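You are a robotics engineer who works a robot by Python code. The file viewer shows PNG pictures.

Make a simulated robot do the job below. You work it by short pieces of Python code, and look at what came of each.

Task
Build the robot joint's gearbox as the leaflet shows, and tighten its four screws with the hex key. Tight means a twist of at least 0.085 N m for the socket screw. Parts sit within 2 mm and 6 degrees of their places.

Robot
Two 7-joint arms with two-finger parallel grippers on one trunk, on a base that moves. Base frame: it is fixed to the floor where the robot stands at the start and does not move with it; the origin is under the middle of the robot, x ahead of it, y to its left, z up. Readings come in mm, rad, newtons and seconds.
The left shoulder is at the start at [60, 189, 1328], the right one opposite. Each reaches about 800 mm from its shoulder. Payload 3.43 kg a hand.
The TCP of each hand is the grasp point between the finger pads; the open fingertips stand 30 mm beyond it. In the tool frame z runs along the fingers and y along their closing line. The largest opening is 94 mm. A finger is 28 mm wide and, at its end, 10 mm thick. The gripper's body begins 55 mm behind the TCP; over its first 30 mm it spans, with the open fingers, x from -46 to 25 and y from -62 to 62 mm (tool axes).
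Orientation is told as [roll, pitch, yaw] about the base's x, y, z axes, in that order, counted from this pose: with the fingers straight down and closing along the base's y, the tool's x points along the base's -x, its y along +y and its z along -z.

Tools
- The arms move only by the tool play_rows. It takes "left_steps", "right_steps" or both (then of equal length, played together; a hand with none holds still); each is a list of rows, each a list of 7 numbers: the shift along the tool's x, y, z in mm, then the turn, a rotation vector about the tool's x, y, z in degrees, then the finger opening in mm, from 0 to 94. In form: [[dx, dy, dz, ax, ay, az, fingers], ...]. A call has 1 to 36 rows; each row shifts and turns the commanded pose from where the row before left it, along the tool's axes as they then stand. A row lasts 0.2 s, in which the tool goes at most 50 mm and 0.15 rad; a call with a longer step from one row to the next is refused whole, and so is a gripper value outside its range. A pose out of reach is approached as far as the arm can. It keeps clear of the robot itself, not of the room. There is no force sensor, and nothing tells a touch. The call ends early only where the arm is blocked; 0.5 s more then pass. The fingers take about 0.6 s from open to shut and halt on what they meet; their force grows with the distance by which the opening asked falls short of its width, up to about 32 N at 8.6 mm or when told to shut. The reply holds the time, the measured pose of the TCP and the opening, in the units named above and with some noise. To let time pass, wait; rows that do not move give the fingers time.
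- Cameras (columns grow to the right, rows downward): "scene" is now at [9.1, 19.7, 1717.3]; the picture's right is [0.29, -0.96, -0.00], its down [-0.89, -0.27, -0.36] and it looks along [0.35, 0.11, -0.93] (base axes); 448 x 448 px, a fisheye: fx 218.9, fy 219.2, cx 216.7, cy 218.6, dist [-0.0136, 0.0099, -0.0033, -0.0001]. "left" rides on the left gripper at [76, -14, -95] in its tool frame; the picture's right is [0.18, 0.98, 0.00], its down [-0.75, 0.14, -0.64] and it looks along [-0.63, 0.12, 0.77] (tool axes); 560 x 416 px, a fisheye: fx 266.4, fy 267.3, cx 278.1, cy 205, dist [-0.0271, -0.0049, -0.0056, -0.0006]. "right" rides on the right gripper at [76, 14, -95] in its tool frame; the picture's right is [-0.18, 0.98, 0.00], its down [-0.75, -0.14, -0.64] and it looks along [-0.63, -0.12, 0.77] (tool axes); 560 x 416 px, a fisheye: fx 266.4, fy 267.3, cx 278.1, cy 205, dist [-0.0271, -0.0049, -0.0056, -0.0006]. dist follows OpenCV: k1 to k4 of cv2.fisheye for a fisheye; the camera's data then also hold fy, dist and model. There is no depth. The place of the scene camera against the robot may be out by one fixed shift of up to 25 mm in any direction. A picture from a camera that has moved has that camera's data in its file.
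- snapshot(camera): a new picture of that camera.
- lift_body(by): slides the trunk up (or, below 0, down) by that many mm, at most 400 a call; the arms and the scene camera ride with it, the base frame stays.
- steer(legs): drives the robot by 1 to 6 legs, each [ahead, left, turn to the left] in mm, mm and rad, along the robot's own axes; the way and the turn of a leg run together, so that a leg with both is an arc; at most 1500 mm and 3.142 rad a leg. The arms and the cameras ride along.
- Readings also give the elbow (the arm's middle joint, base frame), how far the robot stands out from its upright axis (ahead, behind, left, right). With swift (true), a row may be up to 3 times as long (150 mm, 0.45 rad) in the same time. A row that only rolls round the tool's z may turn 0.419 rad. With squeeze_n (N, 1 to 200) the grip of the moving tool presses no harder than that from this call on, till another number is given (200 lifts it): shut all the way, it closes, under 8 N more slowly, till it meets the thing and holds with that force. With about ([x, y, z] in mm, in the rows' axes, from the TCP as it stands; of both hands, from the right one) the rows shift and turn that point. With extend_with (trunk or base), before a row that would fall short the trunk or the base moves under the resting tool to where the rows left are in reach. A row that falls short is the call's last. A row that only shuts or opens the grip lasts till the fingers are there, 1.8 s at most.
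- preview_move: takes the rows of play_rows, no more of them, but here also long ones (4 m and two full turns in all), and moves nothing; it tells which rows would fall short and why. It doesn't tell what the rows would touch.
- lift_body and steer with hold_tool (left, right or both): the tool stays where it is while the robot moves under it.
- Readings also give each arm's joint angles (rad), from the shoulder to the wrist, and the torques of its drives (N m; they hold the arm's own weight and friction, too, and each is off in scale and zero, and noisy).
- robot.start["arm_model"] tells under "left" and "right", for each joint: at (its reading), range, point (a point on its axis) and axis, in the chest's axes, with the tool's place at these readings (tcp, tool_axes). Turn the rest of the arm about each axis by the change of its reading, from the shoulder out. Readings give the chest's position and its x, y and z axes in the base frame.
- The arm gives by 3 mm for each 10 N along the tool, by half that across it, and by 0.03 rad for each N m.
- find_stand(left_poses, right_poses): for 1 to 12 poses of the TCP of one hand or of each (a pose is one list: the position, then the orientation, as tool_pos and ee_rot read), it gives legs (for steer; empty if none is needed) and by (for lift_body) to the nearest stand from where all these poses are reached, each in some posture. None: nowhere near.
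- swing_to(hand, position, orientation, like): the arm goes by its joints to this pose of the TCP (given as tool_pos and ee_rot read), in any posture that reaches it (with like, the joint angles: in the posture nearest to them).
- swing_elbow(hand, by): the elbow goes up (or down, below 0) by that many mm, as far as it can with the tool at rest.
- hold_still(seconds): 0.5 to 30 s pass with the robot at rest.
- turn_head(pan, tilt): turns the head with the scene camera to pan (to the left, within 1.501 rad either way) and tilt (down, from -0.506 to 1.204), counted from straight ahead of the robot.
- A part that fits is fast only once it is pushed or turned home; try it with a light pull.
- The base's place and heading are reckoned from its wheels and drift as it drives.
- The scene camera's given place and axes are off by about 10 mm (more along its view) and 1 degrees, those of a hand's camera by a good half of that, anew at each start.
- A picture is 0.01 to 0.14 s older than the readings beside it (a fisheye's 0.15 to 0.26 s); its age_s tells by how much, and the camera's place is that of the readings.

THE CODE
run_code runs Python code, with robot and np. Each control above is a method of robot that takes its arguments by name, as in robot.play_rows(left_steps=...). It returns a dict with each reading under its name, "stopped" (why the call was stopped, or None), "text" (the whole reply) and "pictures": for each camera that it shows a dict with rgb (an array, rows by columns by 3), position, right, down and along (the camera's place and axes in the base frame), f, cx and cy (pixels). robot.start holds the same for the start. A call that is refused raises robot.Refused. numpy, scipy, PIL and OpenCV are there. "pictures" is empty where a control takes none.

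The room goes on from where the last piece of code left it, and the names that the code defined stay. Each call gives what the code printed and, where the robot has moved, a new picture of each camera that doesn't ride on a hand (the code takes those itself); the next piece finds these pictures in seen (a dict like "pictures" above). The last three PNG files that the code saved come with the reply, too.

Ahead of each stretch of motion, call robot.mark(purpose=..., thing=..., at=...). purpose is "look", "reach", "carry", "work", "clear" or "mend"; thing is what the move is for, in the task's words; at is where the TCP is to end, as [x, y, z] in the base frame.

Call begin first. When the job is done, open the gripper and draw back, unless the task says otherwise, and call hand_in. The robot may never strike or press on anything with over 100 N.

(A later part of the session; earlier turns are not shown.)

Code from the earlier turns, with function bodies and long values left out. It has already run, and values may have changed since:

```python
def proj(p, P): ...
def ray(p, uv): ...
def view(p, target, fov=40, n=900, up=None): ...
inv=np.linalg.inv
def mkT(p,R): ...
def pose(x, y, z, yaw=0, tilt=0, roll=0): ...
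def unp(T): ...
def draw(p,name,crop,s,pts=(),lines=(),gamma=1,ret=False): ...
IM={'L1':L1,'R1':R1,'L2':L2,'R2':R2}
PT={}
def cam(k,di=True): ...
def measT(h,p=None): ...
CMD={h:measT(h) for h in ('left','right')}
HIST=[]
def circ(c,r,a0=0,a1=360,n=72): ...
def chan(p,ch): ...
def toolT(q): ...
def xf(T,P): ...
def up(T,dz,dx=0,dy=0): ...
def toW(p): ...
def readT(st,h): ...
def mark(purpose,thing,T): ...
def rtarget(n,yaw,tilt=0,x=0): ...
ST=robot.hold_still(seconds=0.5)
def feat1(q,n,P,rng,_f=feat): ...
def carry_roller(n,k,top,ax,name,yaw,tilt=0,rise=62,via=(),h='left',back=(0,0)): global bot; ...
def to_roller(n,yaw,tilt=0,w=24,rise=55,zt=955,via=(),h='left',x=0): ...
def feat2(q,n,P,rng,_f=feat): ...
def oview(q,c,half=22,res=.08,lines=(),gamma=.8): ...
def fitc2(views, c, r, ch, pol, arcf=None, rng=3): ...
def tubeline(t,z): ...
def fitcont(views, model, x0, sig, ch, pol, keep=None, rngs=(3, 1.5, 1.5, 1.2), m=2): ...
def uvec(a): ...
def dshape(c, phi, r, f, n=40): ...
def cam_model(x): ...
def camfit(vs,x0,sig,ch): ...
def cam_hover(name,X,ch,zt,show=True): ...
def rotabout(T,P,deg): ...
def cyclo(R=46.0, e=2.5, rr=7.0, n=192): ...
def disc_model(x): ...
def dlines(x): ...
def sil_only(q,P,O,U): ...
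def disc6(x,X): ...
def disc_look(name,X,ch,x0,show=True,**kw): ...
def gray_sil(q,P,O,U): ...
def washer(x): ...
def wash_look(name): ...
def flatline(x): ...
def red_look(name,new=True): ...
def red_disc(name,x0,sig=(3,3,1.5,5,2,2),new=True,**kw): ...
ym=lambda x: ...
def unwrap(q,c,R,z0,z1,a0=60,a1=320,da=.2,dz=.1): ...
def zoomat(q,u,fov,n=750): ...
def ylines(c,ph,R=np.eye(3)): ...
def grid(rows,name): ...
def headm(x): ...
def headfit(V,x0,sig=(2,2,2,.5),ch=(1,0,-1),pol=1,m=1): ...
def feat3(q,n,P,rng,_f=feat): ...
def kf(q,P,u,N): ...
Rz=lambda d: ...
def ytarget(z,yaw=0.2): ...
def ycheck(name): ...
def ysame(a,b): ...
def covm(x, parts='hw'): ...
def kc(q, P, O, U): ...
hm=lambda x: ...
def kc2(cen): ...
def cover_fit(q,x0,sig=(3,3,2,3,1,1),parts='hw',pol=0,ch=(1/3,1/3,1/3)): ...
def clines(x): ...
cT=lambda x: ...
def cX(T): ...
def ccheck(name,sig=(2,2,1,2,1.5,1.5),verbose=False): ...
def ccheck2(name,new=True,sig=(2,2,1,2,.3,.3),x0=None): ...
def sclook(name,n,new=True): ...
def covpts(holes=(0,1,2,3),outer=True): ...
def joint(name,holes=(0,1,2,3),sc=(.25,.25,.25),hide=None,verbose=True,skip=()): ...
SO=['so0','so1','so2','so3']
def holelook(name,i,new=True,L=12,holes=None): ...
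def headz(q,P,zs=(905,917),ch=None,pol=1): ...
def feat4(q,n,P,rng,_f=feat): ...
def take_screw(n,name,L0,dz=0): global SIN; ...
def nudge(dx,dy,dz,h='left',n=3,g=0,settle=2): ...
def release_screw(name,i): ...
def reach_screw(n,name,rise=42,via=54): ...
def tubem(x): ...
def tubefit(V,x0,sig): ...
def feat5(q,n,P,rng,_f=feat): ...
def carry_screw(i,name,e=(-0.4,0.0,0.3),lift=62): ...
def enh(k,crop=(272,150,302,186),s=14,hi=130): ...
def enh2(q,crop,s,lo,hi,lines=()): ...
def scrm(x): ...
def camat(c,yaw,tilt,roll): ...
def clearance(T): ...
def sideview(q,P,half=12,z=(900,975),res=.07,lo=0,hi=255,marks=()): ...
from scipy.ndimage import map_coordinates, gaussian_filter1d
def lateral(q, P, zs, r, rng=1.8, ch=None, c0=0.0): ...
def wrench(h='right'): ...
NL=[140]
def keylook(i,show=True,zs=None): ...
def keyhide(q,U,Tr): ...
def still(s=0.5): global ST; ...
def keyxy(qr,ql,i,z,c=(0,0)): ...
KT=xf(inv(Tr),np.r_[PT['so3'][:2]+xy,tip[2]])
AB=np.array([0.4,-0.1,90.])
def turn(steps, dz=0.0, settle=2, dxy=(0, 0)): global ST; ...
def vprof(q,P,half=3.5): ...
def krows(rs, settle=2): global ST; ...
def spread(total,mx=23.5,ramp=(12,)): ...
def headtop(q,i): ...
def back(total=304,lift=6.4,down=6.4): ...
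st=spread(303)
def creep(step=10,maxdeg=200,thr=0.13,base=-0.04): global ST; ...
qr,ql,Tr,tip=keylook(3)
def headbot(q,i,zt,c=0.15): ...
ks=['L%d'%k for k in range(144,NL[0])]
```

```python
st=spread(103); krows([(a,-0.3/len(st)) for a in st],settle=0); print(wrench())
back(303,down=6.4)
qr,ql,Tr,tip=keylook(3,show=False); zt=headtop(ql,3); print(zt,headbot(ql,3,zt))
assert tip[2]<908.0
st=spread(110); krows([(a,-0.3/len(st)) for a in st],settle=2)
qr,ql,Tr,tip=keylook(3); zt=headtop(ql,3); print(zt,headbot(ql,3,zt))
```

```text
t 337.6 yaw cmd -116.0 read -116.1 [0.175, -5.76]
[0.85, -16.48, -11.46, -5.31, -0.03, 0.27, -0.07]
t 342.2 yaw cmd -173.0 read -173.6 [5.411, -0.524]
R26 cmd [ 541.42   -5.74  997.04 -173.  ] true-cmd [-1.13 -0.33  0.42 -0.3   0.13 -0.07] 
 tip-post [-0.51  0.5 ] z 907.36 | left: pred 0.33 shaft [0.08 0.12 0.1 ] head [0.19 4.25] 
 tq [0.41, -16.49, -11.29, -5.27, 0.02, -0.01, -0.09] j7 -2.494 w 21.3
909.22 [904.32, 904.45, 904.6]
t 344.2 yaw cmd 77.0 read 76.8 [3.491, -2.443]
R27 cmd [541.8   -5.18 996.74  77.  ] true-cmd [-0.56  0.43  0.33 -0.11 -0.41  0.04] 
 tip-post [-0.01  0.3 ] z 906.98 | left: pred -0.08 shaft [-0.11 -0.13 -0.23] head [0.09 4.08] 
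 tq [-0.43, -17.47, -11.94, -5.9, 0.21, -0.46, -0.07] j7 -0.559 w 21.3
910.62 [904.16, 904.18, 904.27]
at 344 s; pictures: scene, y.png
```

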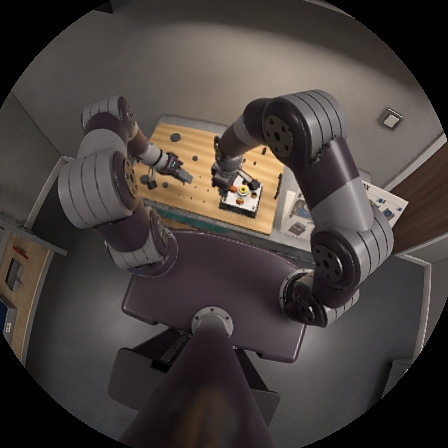

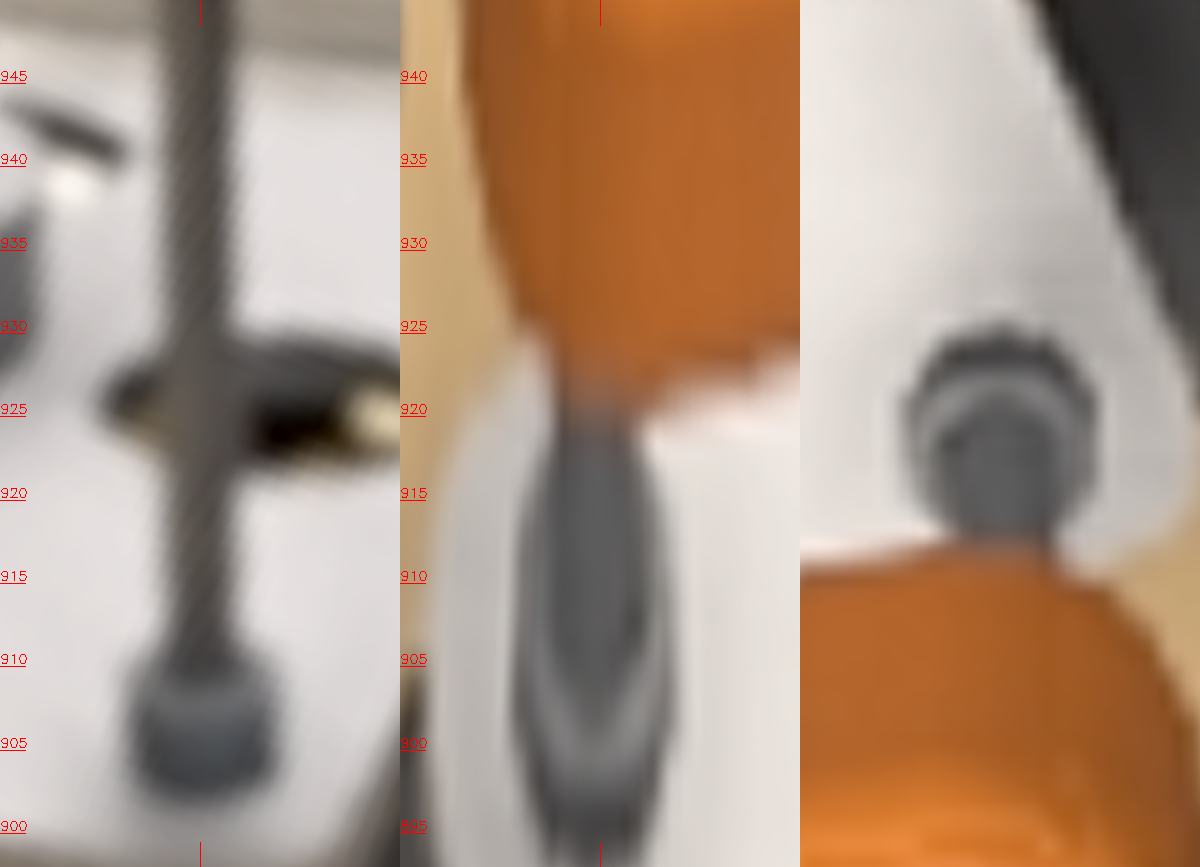

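```python
krows([(15,-1.5)],settle=0); print(wrench())
creep(step=15,maxdeg=180)
qr,ql,Tr,tip=keylook(3); print(headbot(ql,3,909))
```

```text
t 344.9 yaw cmd 62.0 read 61.7 [3.316, -2.618]
[0.54, -16.14, -11.11, -5.78, 0.07, -0.41, -0.06]
[(15, -0.07, np.float64(-0.3), 21.3), (30, -0.06, np.float64(-0.3), 21.3), (45, -0.09, np.float64(-0.4), 21.3), (60, -0.04, np.float64(-0.4), 21.3), (75, -0.08, np.float64(-0.3), 21.3), (90, -0.02, np.float64(-0.2), 21.3), (105, -0.08, np.float64(-0.4), 21.3), (120, -0.05, np.float64(-0.4), 21.3), (135, -0.04, np.float64(-0.4), 21.3), (150, -0.08, np.float64(-0.3), 21.3), (165, 0.02, np.float64(0.0), 21.3), (180, 0.18, np.float64(-0.1), 21.3)] 352.3
R28 cmd [ 541.71   -5.99  994.74 -118.  ] true-cmd [-0.27  0.17 -0.13 -0.07  0.27 -0.04] 
 tip-post [0.17 0.64] z 904.51 | left: pred -0.36 shaft [ 0.04  0.   -0.06] head [0.06 3.71] 
 tq [0.26, -17.09, -11.75, -5.58, 0.04, -0.12, 0.18] j7 2.829 w 21.3
[903.6, 903.84, 903.76]
at 352 s; pictures: scene, y.png
```

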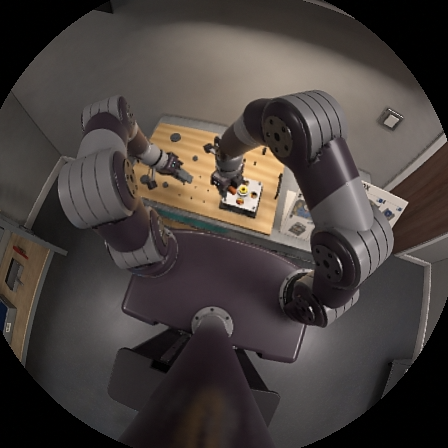

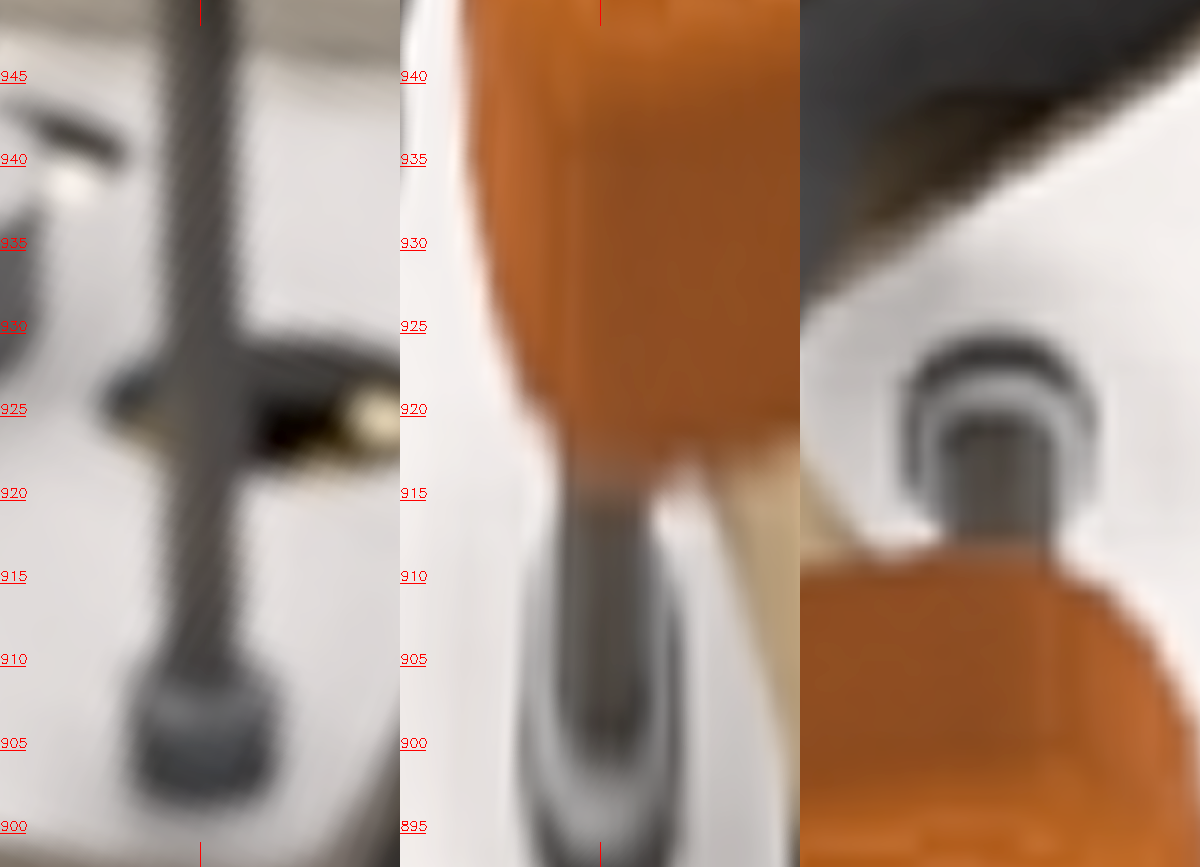

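```python
still(0.5); print(wrench(),unp(readT(ST,'right')))
def handz(q,c,zn):
    # lower edge of the near finger and both edges of the handle, seen from the left camera
    return sideview(q,c,half=45,z=(zn-45,zn+30),res=.15)
ims=[]
for k,r in (('L143','R15'),('L147','R19'),('L151','R23'),('L%d'%(NL[0]-1),'R28')):
    c=IM[r]['cmd'][:3,3]; ims.append(handz(cam(k),PT['so3'],c[2])); print(k,r,c,toolT(cam(r))[:3,3])
grid([ims[:2],ims[2:]],'y.png')
```

```text
[0.31, -16.38, -12.09, -5.78, 0.0, 0.2, 0.14] [ 541.3    -8.13  997.8  -117.96    0.4    -0.17]
L143 R15 [ 540.81   -5.34 1006.7 ] [ 539.7    -5.29 1004.94]
L147 R19 [541.72  -6.   999.4 ] [541.11  -6.02 999.52]
L151 R23 [541.72  -6.   998.1 ] [540.64  -6.67 997.98]
L156 R28 [541.71  -5.99 994.74] [541.43  -5.82 994.62]
at 353 s; pictures: scene, y.png
```

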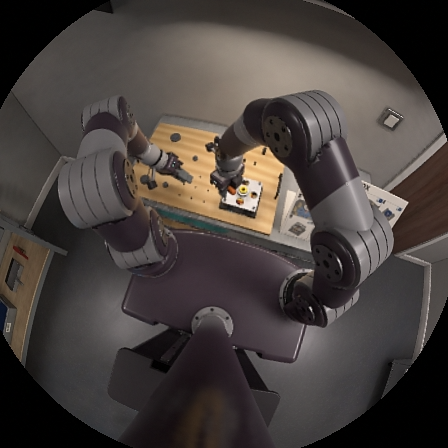

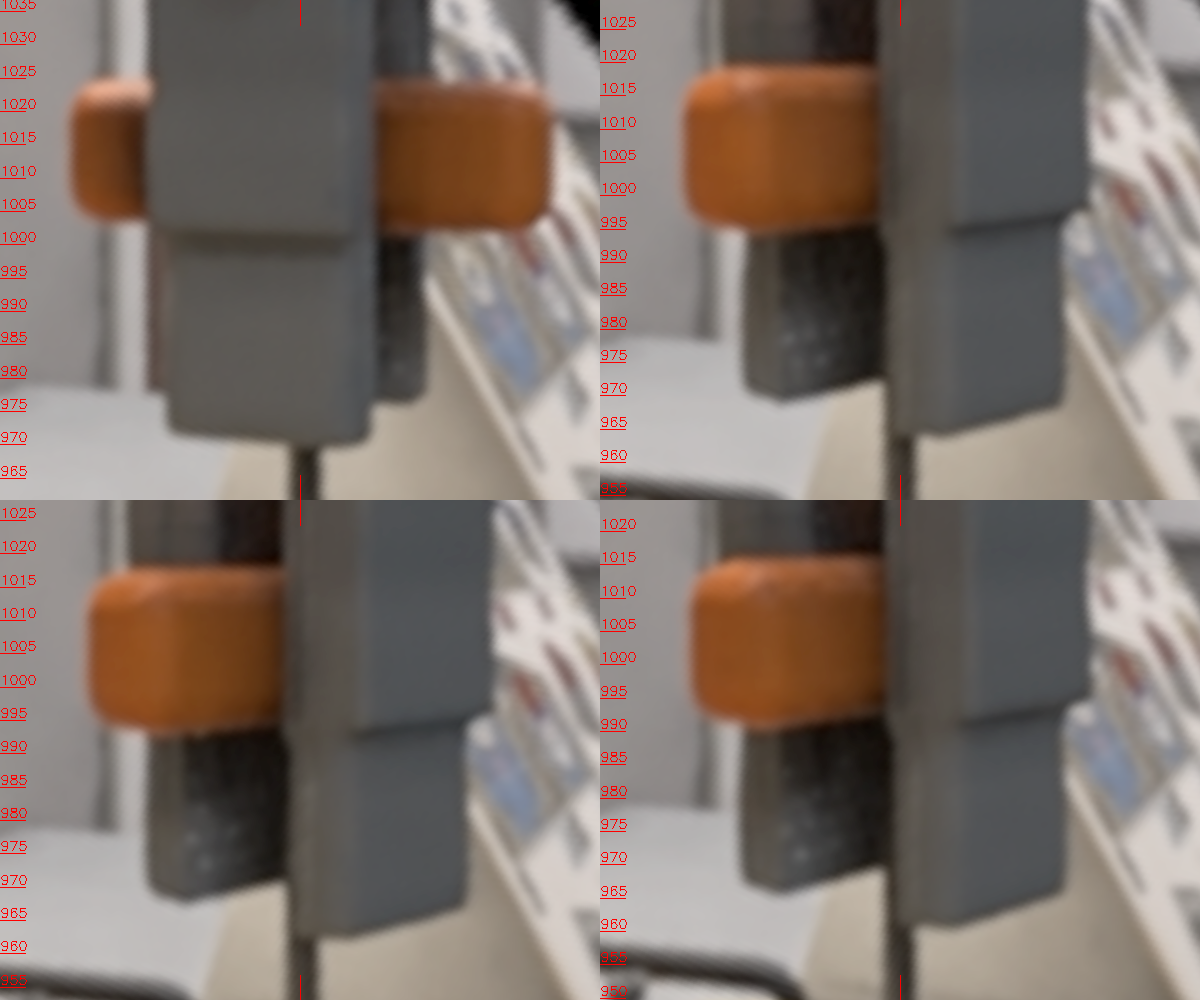

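```python
for k in range(14,29):
    p=IM['R%d'%k]; s=p['st']; print(k,s['clock'],round(p['cmd'][2,3],2),'read dz',round(readT(s,'right')[2,3]-p['cmd'][2,3],1),'meas',round(measT('right',p)[2,3]-p['cmd'][2,3],1),'pnp',round(toolT(cam('R%d'%k))[2,3]-p['cmd'][2,3],1),s['right_joint angles'][:6],s['chest position'],s['right_joint torques'][1:4])
```

```text
14 295.0 1006.7 read dz -0.8 meas 0.1 pnp -1.8 [-0.778, 0.464, 0.41, 1.731, -0.01, 0.538] [168.8, -143.6, 1209.0] [-16.71, -11.16, -5.47]
15 295.5 1006.7 read dz -0.8 meas 0.1 pnp -1.8 [-0.778, 0.464, 0.41, 1.731, -0.01, 0.538] [168.8, -143.6, 1209.0] [-16.6, -11.22, -5.5]
16 297.2 1002.5 read dz 1.4 meas 2.0 pnp 0.1 [-0.775, 0.471, 0.412, 1.726, -0.005, 0.534] [168.3, -143.4, 1209.0] [-14.17, -9.38, -4.54]
17 298.9 1002.5 read dz -0.4 meas 0.2 pnp -1.6 [-0.773, 0.464, 0.426, 1.73, 0.0, 0.52] [169.1, -143.5, 1209.0] [-16.4, -10.31, -3.99]
18 300.8 999.9 read dz -0.7 meas 1.1 pnp -0.0 [-0.77, 0.473, 0.431, 1.707, 0.007, 0.541] [168.3, -143.5, 1209.0] [-13.8, -9.73, -5.15]
19 302.7 999.4 read dz -0.5 meas 1.1 pnp 0.1 [-0.77, 0.463, 0.443, 1.705, 0.009, 0.536] [168.7, -143.4, 1209.0] [-15.42, -9.89, -4.48]
20 307.4 999.4 read dz -0.5 meas 1.8 pnp 0.0 [-0.773, 0.454, 0.464, 1.688, 0.0, 0.543] [168.4, -143.4, 1209.0] [-14.57, -9.73, -4.68]
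21 311.0 998.75 read dz 0.3 meas 1.4 pnp 0.3 [-0.771, 0.436, 0.49, 1.681, 0.0, 0.532] [169.4, -144.1, 1209.2] [-14.39, -10.17, -4.58]
22 316.0 998.75 read dz 0.2 meas 1.5 pnp -0.0 [-0.773, 0.433, 0.504, 1.665, 0.0, 0.543] [169.4, -144.4, 1209.2] [-14.43, -10.45, -5.23]
23 319.5 998.1 read dz 0.7 meas 0.3 pnp -0.1 [-0.771, 0.419, 0.524, 1.663, 0.003, 0.532] [169.8, -144.4, 1209.2] [-16.21, -11.66, -5.43]
24 324.2 997.9 read dz 1.4 meas 1.6 pnp 0.4 [-0.77, 0.415, 0.529, 1.658, 0.007, 0.536] [169.5, -144.3, 1209.2] [-16.33, -10.88, -4.86]
25 336.1 997.34 read dz 3.1 meas 1.4 pnp -0.3 [-0.77, 0.438, 0.525, 1.646, 0.005, 0.536] [170.7, -144.6, 1214.0] [-16.4, -11.57, -5.66]
26 342.2 997.04 read dz 1.9 meas 0.5 pnp 0.4 [-0.771, 0.428, 0.541, 1.648, 0.007, 0.524] [170.5, -144.6, 1214.0] [-16.49, -11.29, -5.27]
27 344.2 996.74 read dz 1.5 meas 1.8 pnp 0.3 [-0.777, 0.435, 0.539, 1.634, -0.009, 0.541] [170.7, -144.7, 1214.0] [-17.47, -11.94, -5.9]
28 352.3 994.74 read dz 3.1 meas 2.4 pnp -0.1 [-0.773, 0.429, 0.548, 1.634, 0.0, 0.534] [168.9, -144.9, 1213.5] [-17.09, -11.75, -5.58]
at 353 s; pictures: none, as the robot has not moved
```

```python
ims=[]
Lf=[[505,-232,840],[659,-232,1100],[659,-660,1100]]
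for k,r in (('L143','R15'),('L146','R18'),('L147','R19')):
    T=toolT(cam(r)); ring_=[xf(T,np.array([100*np.cos(a),100*np.sin(a),-95])) for a in np.radians(np.arange(-30,61,5))]
    ims.append(draw(cam(k),'l.png',(0,0,180,416),3,gamma=.7,lines=[ring_,np.linspace(Lf[0],Lf[1],20)],pts=[cam(r)['position']],ret=True))
grid([ims],'y.png')
ims=[draw(cam(k),'l.png',(0,0,560,416),1,gamma=.8,lines=[np.linspace(Lf[0],Lf[1],20),np.linspace(Lf[1],Lf[2],20)],ret=True) for k in ('R1','R2','R3','R4','L113','R18')]
grid([ims[:3],ims[3:]],'l2.png')
```

```text
at 353 s; pictures: y.png, l2.png
```

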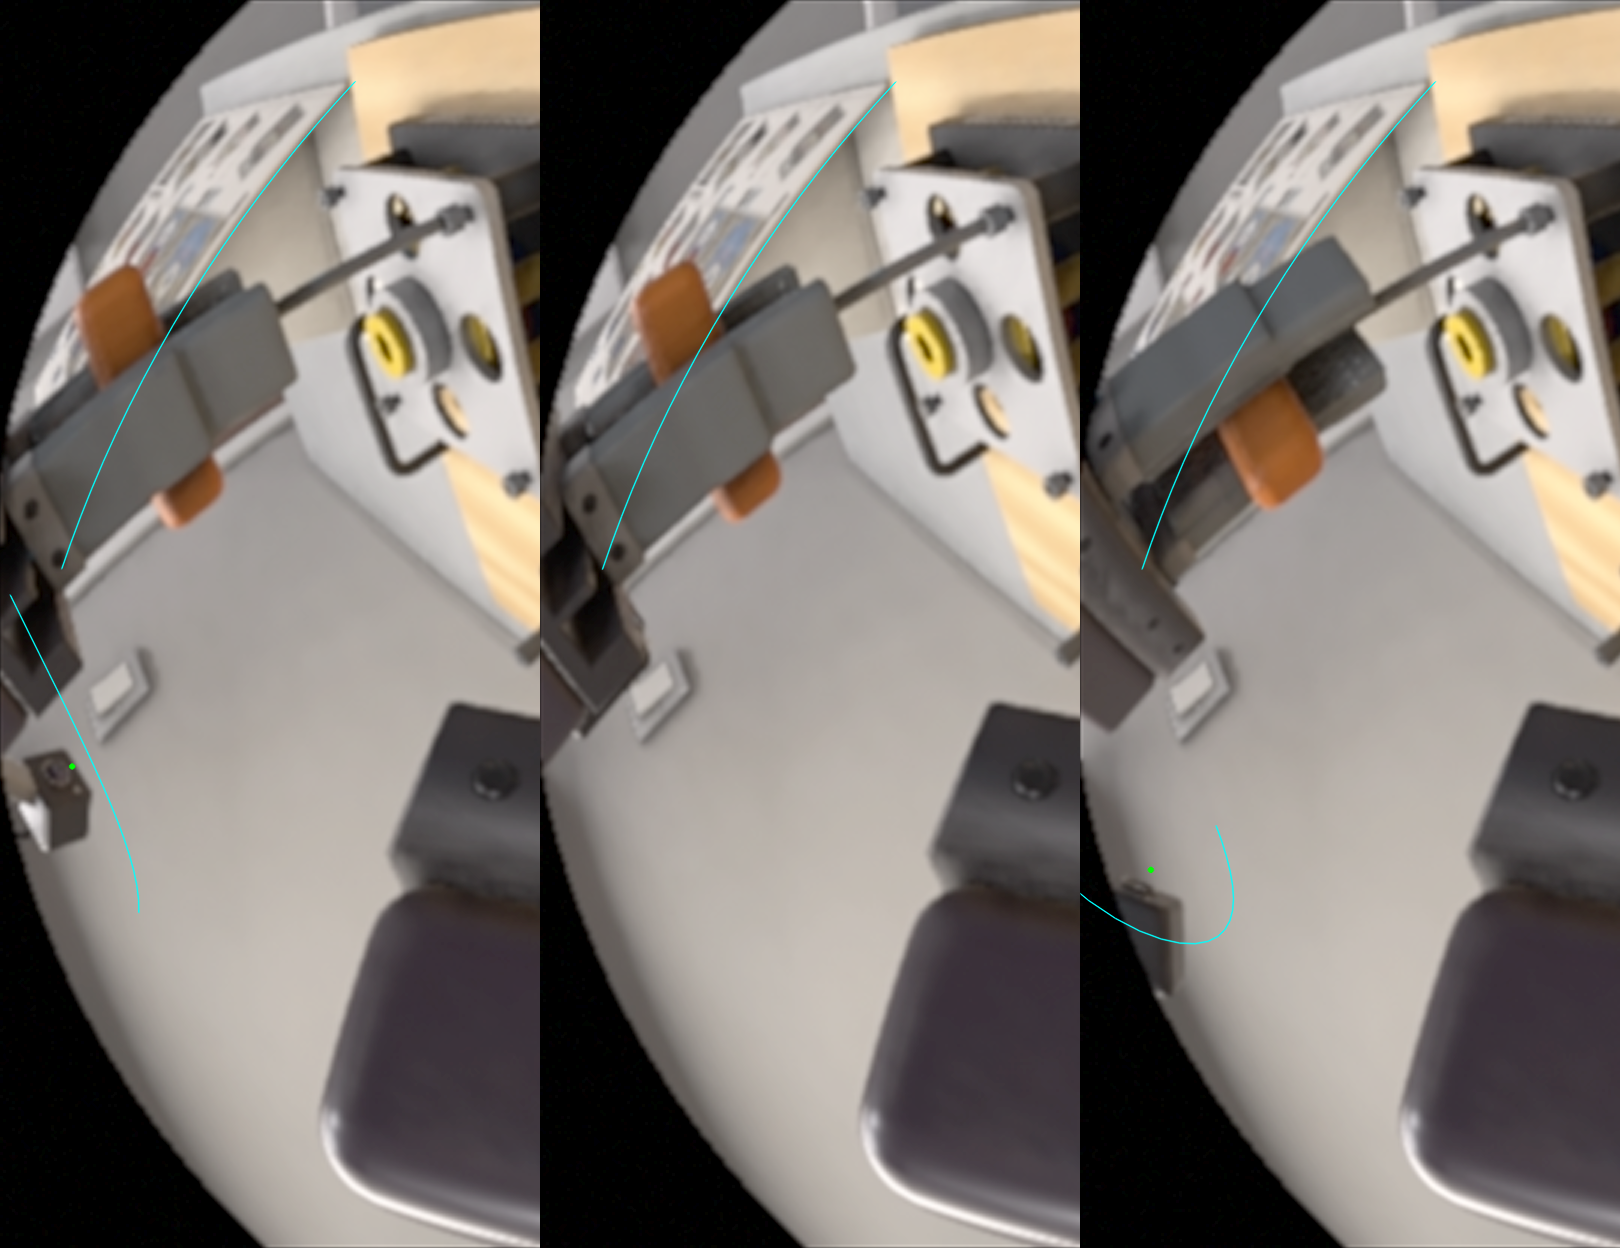

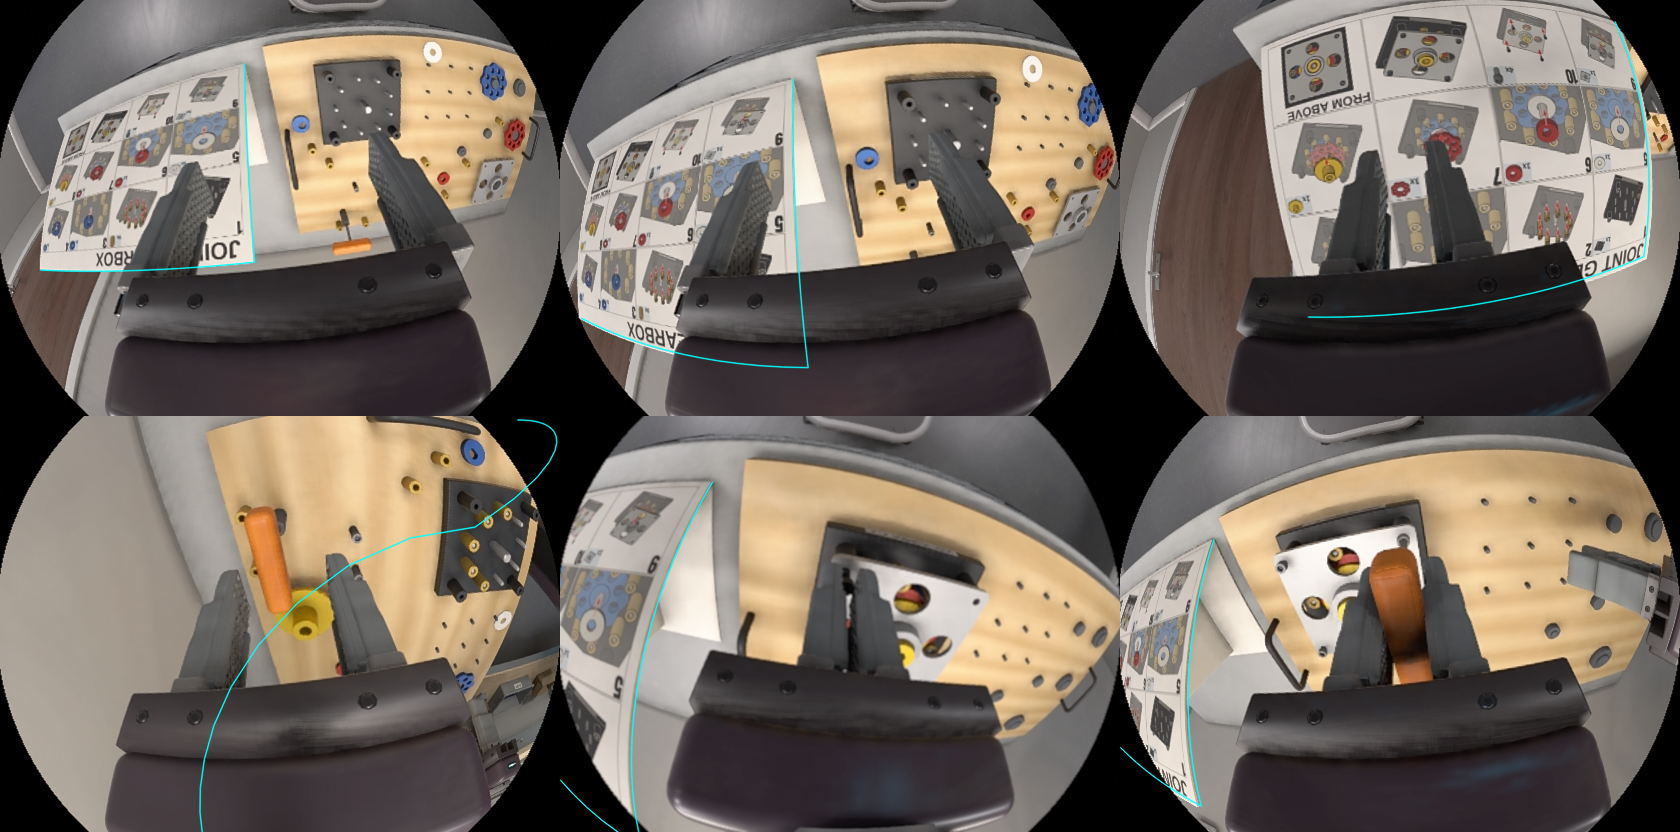

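```python
q=cam('L143'); T=toolT(cam('R15')); c=xf(inv(T),q['position'])
for u in [(90,795),(87,835),(45,850),(65,750),(22,815)]:
    r=T[:3,:3].T@ray(q,np.array(u)/3-.33); print(u,[np.round(c+r*(y-c[1])/r[1]).tolist() for y in (0,14,28)])
q=cam('L147'); T=toolT(cam('R19')); c=xf(inv(T),q['position'])
for u in [(103,900),(103,965),(92,997)]:
    r=T[:3,:3].T@ray(q,np.array(u)/3-.33); print(u,[np.round(c+r*(y-c[1])/r[1]).tolist() for y in (0,14,28)])
grid([[view(cam('L143'),cam('R15')['position'],fov=22,n=700,up=[0,0,1.]),view(cam('L147'),cam('R19')['position'],fov=28,n=700,up=[0,0,1.])]],'y.png')
```

```text
(90, 795) [[84.0, 0.0, -95.0], [94.0, 14.0, -100.0], [104.0, 28.0, -105.0]]
(87, 835) [[94.0, 0.0, -107.0], [105.0, 14.0, -113.0], [115.0, 28.0, -119.0]]
(45, 850) [[84.0, 0.0, -124.0], [94.0, 14.0, -131.0], [104.0, 28.0, -138.0]]
(65, 750) [[66.0, 0.0, -90.0], [74.0, 14.0, -95.0], [83.0, 28.0, -100.0]]
(22, 815) [[68.0, 0.0, -120.0], [77.0, 14.0, -127.0], [86.0, 28.0, -133.0]]
(103, 900) [[95.0, 0.0, -87.0], [89.0, 14.0, -93.0], [83.0, 28.0, -99.0]]
(103, 965) [[104.0, 0.0, -98.0], [99.0, 14.0, -105.0], [94.0, 28.0, -111.0]]
(92, 997) [[106.0, 0.0, -106.0], [101.0, 14.0, -114.0], [96.0, 28.0, -122.0]]
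at 353 s; pictures: y.png
```

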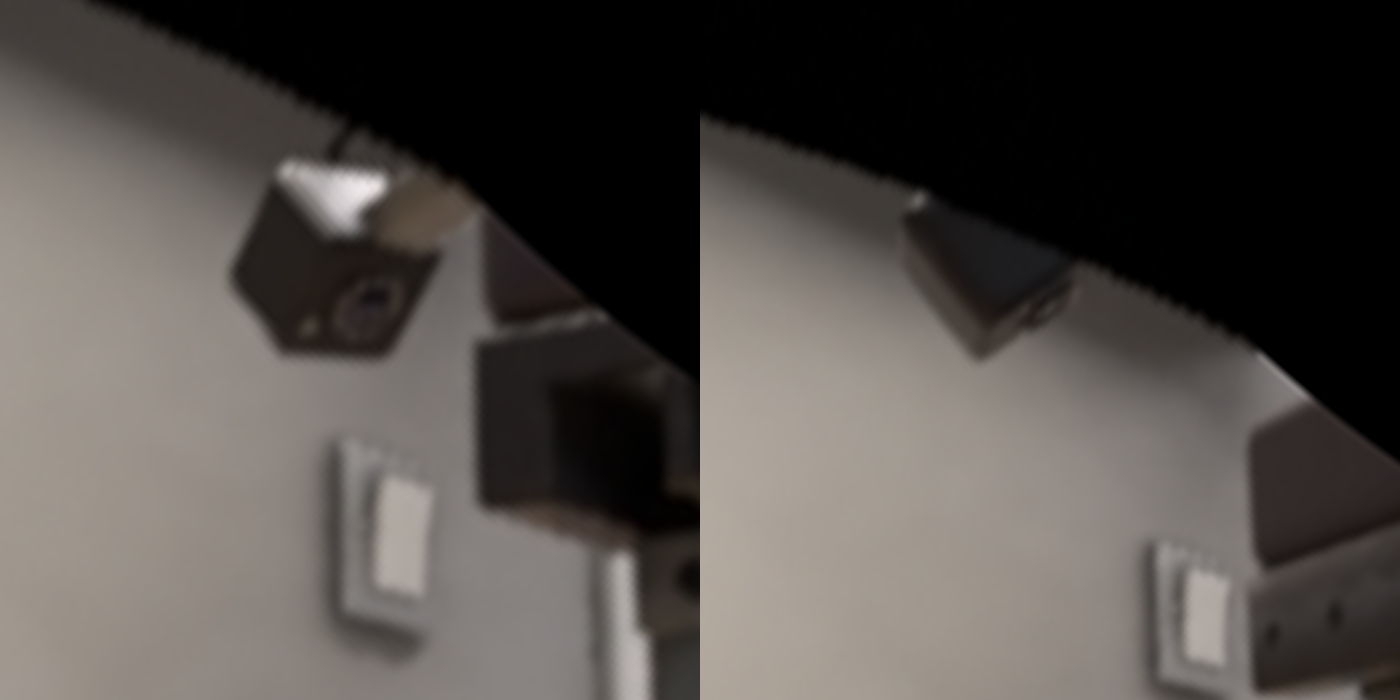

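```python
YAW=[-118.]
def key_to(i,yaw,high=26,off=(0.45,0.1),zc=1006.9,extra=None):
    P=PT[SO[i]]; T0=CMD['right']; Tg=pose(P[0]+off[0],P[1]+off[1],zc,yaw)
    a0=xf(T0,AB); a1=xf(Tg,AB); tot=(yaw-unp(T0)[3])%360; tot=tot+360 if tot<20 else tot
    rs=[(-3,3.5),(0,5.5)]; st=spread(-(tot-3),ramp=(10,)) ; n=len(st)
    if n<9: n=9; st=[-(tot-3)/n]*n
    s=np.arange(n+1)/n; e=np.clip((s-.08)/.84,0,1); e=e*e*(3-2*e); z0=a0[2]+9; z1=a1[2]+4
    z=z0+(z1-z0)*s+high*np.sin(np.pi*s)**.7
    for k in range(n): rs.append((st[k],z[k+1]-z[k],*((a1-a0)[:2]*(e[k+1]-e[k]))))
    rs+=[(0,-2.5),(0,-1.5)]
    mark('carry','hex key to the next socket screw',Tg)
    krows(rs,settle=4); print(unp(CMD['right']),unp(Tg))
def keyaim(i,qr,ql,tip):
    P=PT[SO[i]]; xy=keyxy(qr,ql,i,tip[2],c=tip[:2]-P[:2])
    s1=lateral(ql,P,[(950,955)],2.5)[0]; s2=lateral(qr,P,[(950,955)],2.5)[0]
    h1=lateral(ql,P,[(908.5,911)],4.6)[1]; h2=lateral(qr,P,[(903,906),(906,909)],4.8)[1]
    hx=np.linalg.solve(np.array([s1[:2],s2[:2]]),[h1[0,0],h2[:,0].mean()]); print('  key',xy,'pnp',tip[:2]-P[:2],'head',hx,h1,h2.T.round(2).tolist()); return xy,hx
key_to(1,190)
qr,ql,Tr,tip=keylook(1); xy,hx=keyaim(1,qr,ql,tip)
```

```text
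Traceback (most recent call last):
  File "code202", line 18, in <module>
    key_to(1,190)
    ~~~~~~^^^^^^^
  File "code202", line 12, in key_to
    krows(rs,settle=4); print(unp(CMD['right']),unp(Tg))
    ~~~~~^^^^^^^^^^^^^
  File "code191", line 9, in krows
    ST=robot.play_rows(right_steps=rows,about=[float(v) for v in AB]); HIST.append(ST); CMD['right']=T
Refused: row 3 steps farther than a row can; nothing moved
at 353 s; pictures: scene
```

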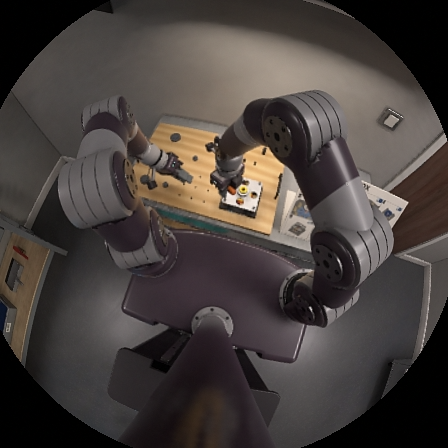

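```python
def krows(rs,settle=2,**kw):
    global ST
    T=CMD['right']; rows=[]; A=mkT(AB,np.eye(3))
    for r in rs:
        r=list(r)+[0]*(4-len(r)); d=T[:3,:3].T@np.array([r[2],r[3],r[1]],float)
        rows.append([float(d[0]),float(d[1]),float(d[2]),0,0,float(r[0]),0]); T=T@A@mkT(d,Rz(r[0]))@inv(A)
    rows+=[[0,0,0,0,0,0,0]]*settle
    ST=robot.play_rows(right_steps=rows,about=[float(v) for v in AB],**kw); HIST.append(ST); CMD['right']=T
    if ST['stopped']: print('STOPPED',ST['stopped'],ST['text'])
    print('t',ST['clock'],'yaw cmd',round(unp(T)[3],1),'read',round(unp(readT(ST,'right'))[3],1),ST["right joints allow a turn about the tool's z of"])
def key_to(i,yaw,high=22,off=(0.45,0.1),zc=1006.9):
    P=PT[SO[i]]; T0=CMD['right']; Tg=pose(P[0]+off[0],P[1]+off[1],zc,yaw)
    a0=xf(T0,AB); a1=xf(Tg,AB); tot=(yaw-unp(T0)[3])%360
    rs=[(-3,3.5),(0,4),(0,4)]; st=spread(-(tot-3),mx=23,ramp=(10,)) ; n=len(st)
    if n<9: n=9; st=[-(tot-3)/n]*n
    s=np.arange(n+1)/n; e=np.clip((s-.08)/.84,0,1); e=e*e*(3-2*e); z0=a0[2]+11.5; z1=a1[2]+6
    z=z0+(z1-z0)*s+high*np.abs(np.sin(np.pi*s))**.7
    for k in range(n): rs.append((st[k],z[k+1]-z[k],*((a1-a0)[:2]*(e[k+1]-e[k]))))
    rs+=[(0,-3),(0,-2),(0,-1)]
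    mark('carry','hex key to the next socket screw',Tg)
    krows(rs,settle=4,swift=True); print(unp(CMD['right']),unp(Tg))
key_to(1,190)
qr,ql,Tr,tip=keylook(1); xy,hx=keyaim(1,qr,ql,tip)
```

```text
t 357.9 yaw cmd -170.0 read -170.5 [5.76, 0.0]
[ 644.8  -110.56 1006.9  -170.     -0.      0.  ] [ 644.8  -110.56 1006.9  -170.     -0.      0.  ]
R29 cmd [ 644.8  -110.56 1006.9  -170.  ] true-cmd [-1.64 -0.7   1.9  -0.32  0.18  0.15] 
 tip-post [-0.93 -0.6 ] z 918.69 | left: pred 1.1 shaft [0.79 0.72 0.74] head [0.29 4.41] 
 tq [-0.03, -17.73, -12.04, -5.99, 0.08, 0.08, -0.05] j7 -2.901 w 21.3
  L [[0.79, 0.72, 0.74], [2.22, 2.26, 2.23]] R [[-0.59, -0.57], [2.78, 2.74]]
  key [-0.52 -0.59] pnp [-0.93 -0.6 ] head [-0.52  0.32] [[0.3  4.37]] [[0.45, 0.21], [4.67, 5.11]]
at 358 s; pictures: scene, y.png
```

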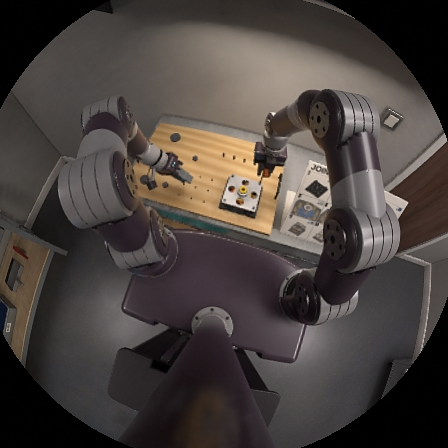

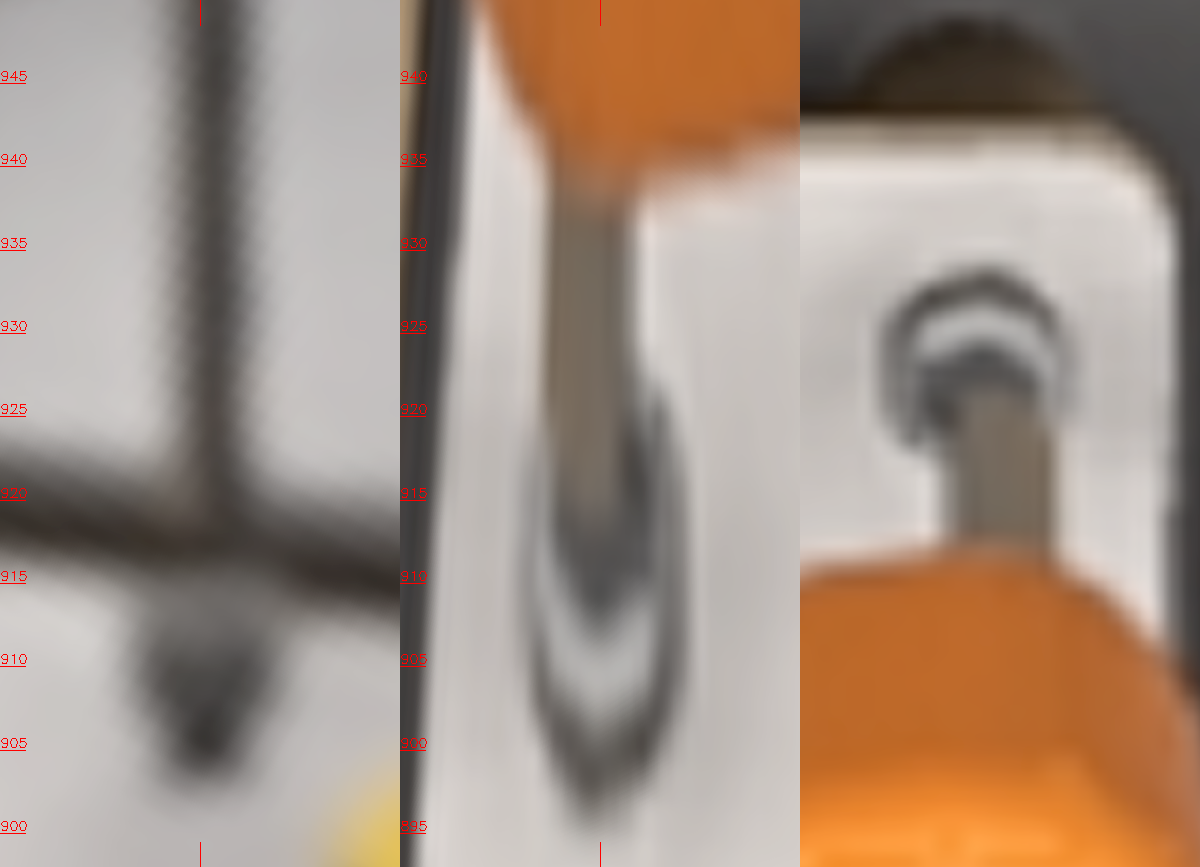

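```python
CMD['right']=up(CMD['right'],3.6)
mark('work','socket screw (far right)',up(CMD['right'],-8.3,.15,.8))
krows([(0,-1.6,.15,.8),(0,-2.0),(0,-1.7),(0,-1.6),(0,-1.4)]+[(12,0)]*5,settle=3)
qr,ql,Tr,tip=keylook(1)
```

```text
t 360.6 yaw cmd 130.0 read 129.6 [4.712, -1.047]
R30 cmd [ 644.99 -109.35 1002.2   130.  ] true-cmd [-0.69 -0.57 -1.2  -0.44  0.25  0.36] 
 tip-post [-0.25  0.38] z 910.89 | left: pred 0.03 shaft [ 0.13  0.02 -0.03] head [0.27 4.32] 
 tq [-0.06, -17.97, -11.94, -5.92, -0.1, -0.01, -0.02] j7 -1.862 w 21.3
at 361 s; pictures: scene, y.png
```

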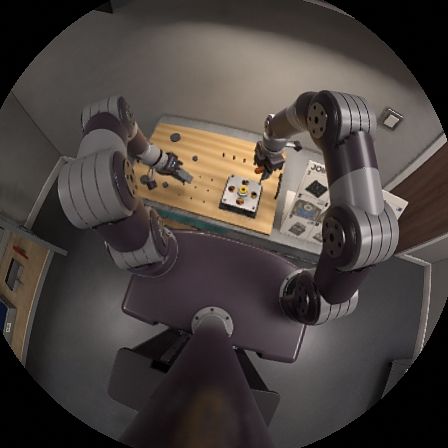

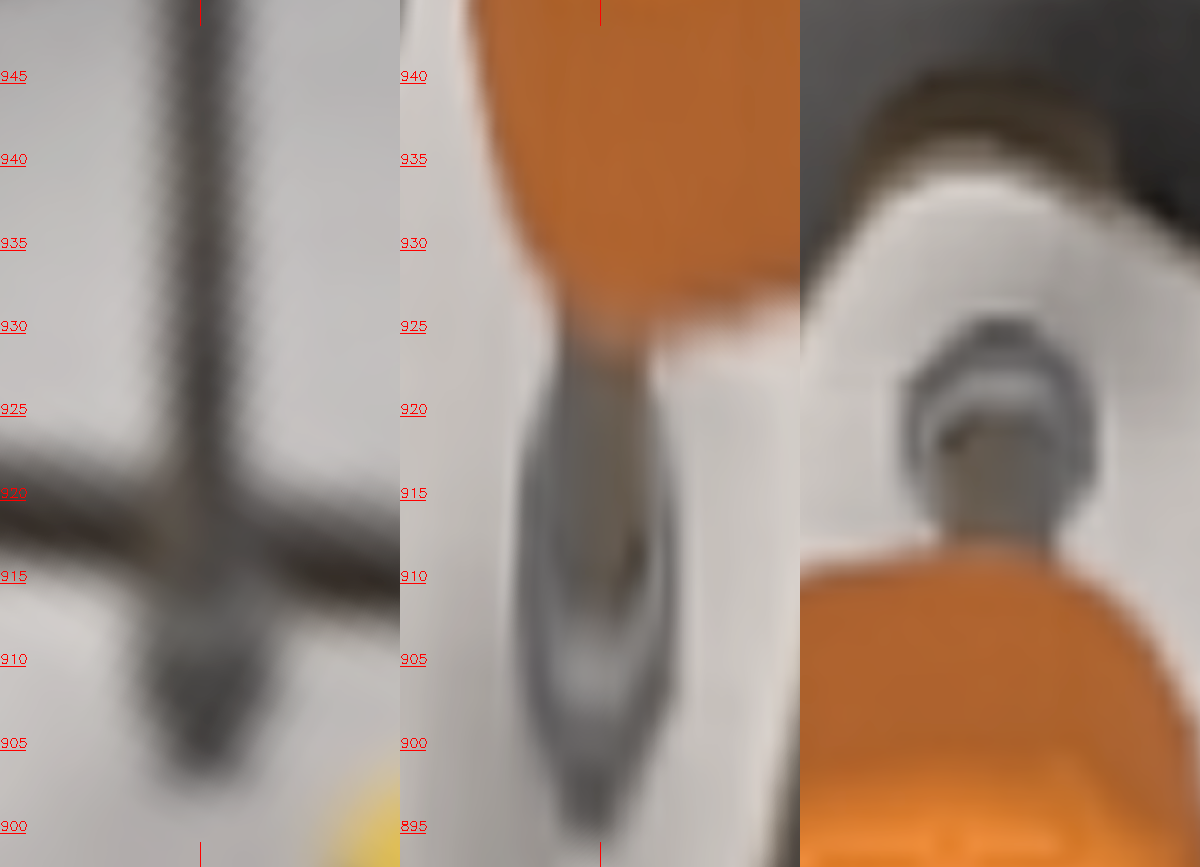

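```python
def handletop(q,i):
    P=PT[SO[i]]; d=q['position']-np.r_[P[:2],0]; s=np.cross([0,0,1.],d); s/=np.linalg.norm(s); a=np.arange(-40,40,1.); zz=np.arange(1000,1040,.1)
    uv=proj(q,np.r_[P[:2],0]+a[None,:,None]*s+zz[:,None,None]*np.array([0,0,1.])); g=map_coordinates(chan(q,(1,0,-1)),[uv[...,1],uv[...,0]],order=3)
    out=[]
    for j in range(len(a)):
        pr=g[:,j]; ins=np.median(pr[(zz>1003)&(zz<1012)])
        if ins<55: continue
        bg=np.median(pr[zz>1033]); m=pr>(ins+bg)/2; k=np.argmax(~m&(zz>1008)); out.append(zz[k])
    return round(float(np.percentile(out,65)),2) if len(out)>4 else None
for r in range(14,31):
    l='L%d'%(r+128); i=3 if r<29 else 1; z=handletop(cam(l),i); t=xf(toolT(cam('R%d'%r)),KT)[2]; print(r,round(unp(IM['R%d'%r]['cmd'])[3]),z,round(t,2),None if z is None else round(z-t,2))
```

```text
14 180 1024.8 914.79 110.01
15 180 1024.7 914.84 109.86
16 180 1022.32 912.48 109.84
17 120 1020.73 910.78 109.95
18 0 1019.6 909.8 109.8
19 -116 1019.9 909.41 110.49
20 -173 1018.98 909.31 109.67
21 -116 1019.0 908.9 110.1
22 -173 1018.22 908.59 109.63
23 -116 1018.3 907.87 110.43
24 -173 1017.9 908.22 109.68
25 -13 1017.8 906.91 110.89
26 -173 1016.7 907.36 109.34
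27 77 1017.19 906.98 110.21
28 -118 1016.4 904.51 111.89
29 -170 None 918.69 None
30 130 1021.2 910.89 110.31
at 361 s; pictures: none, as the robot has not moved
```

```python
def stroke(deg,feed0=0.):
    st=spread(deg); n=len(st); krows([(a,-a/360.-(feed0/3 if k<3 else 0)) for k,a in enumerate(st)],settle=0)
def quick(i):
    qr,ql,Tr,tip=keylook(i); z=handletop(ql,i); print('  tip z (side view)',None if z is None else round(z-109.85,2),'head top',headtop(ql,i)); return tip,z
stroke(264,feed0=2.3); print(wrench())
back(303)
tip,z=quick(1)
```

```text
t 363.7 yaw cmd -134.0 read -134.6 [0.175, -5.76]
[0.51, -15.4, -9.87, -4.35, 0.11, 0.18, -0.06]
t 368.4 yaw cmd 169.0 read 168.5 [5.411, -0.349]
R31 cmd [ 644.92 -109.61  999.17  169.  ] true-cmd [-1.24 -1.09  1.1  -0.24  0.06  0.09] 
 tip-post [-0.22 -0.09] z 910.16 | left: pred 0.24 shaft [0.44 0.38 0.42] head [0.33 4.53] 
 tq [0.22, -14.32, -9.3, -4.61, -0.06, -0.35, -0.02] j7 -2.538 w 21.3
  tip z (side view) 909.91 head top 911.21
at 369 s; pictures: scene, y.png
```

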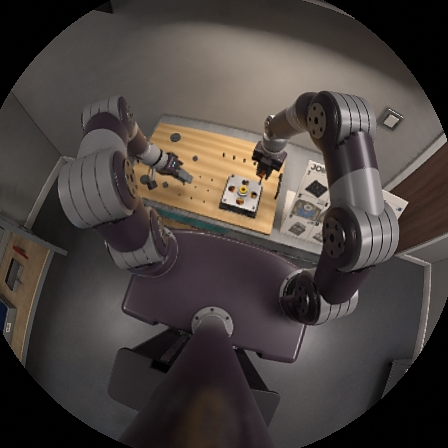

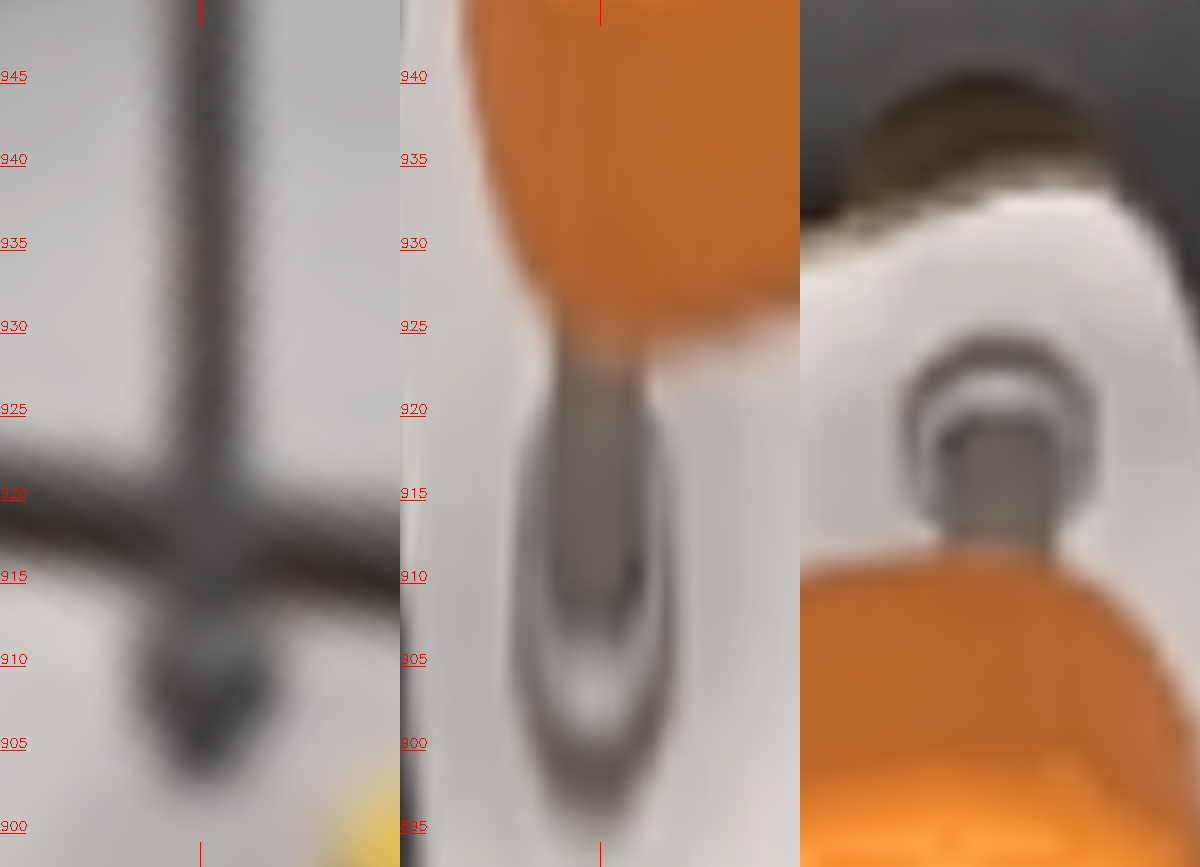

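```python
def cycle(i,zprev):
    stroke(303); tq=ST['right_joint torques'][6]; print(wrench()); assert abs(tq+.05)<.12 and not ST['stopped']
    back(303)
    tip,z=quick(i); zz=tip[2] if z is None else (tip[2]+z-109.85)/2
    assert zz<zprev+.3, 'not in'
    return zz
zz=cycle(1,910.05); zz=cycle(1,zz)
```

```text
t 371.7 yaw cmd -134.0 read -134.1 [0.175, -5.76]
[0.0, -14.4, -9.06, -4.64, -0.07, -0.53, -0.09]
t 376.3 yaw cmd 169.0 read 168.4 [5.411, -0.349]
R32 cmd [ 644.92 -109.61  998.33  169.  ] true-cmd [-1.07 -0.73  1.12 -0.38  0.23  0.38] 
 tip-post [-0.4  -0.12] z 909.34 | left: pred 0.41 shaft [0.19 0.11 0.07] head [0.26 4.47] 
 tq [0.22, -14.24, -9.3, -4.75, -0.07, -0.48, -0.02] j7 -2.532 w 21.3
  tip z (side view) 909.25 head top 910.43
t 379.5 yaw cmd -134.0 read -134.4 [0.175, -5.76]
[0.18, -14.06, -8.5, -3.65, -0.01, 0.09, -0.04]
t 384.2 yaw cmd 169.0 read 168.3 [5.411, -0.349]
R33 cmd [ 644.92 -109.61  997.48  169.  ] true-cmd [-0.72 -0.92  0.87 -0.46  0.38  0.21] 
 tip-post [-0.24 -0.01] z 908.24 | left: pred 0.22 shaft [0.14 0.1  0.06] head [0.17 4.13] 
 tq [0.28, -12.89, -8.33, -4.22, -0.02, -0.46, -0.04] j7 -2.538 w 21.3
  tip z (side view) 908.15 head top 910.32
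at 384 s; pictures: scene, y.png
```

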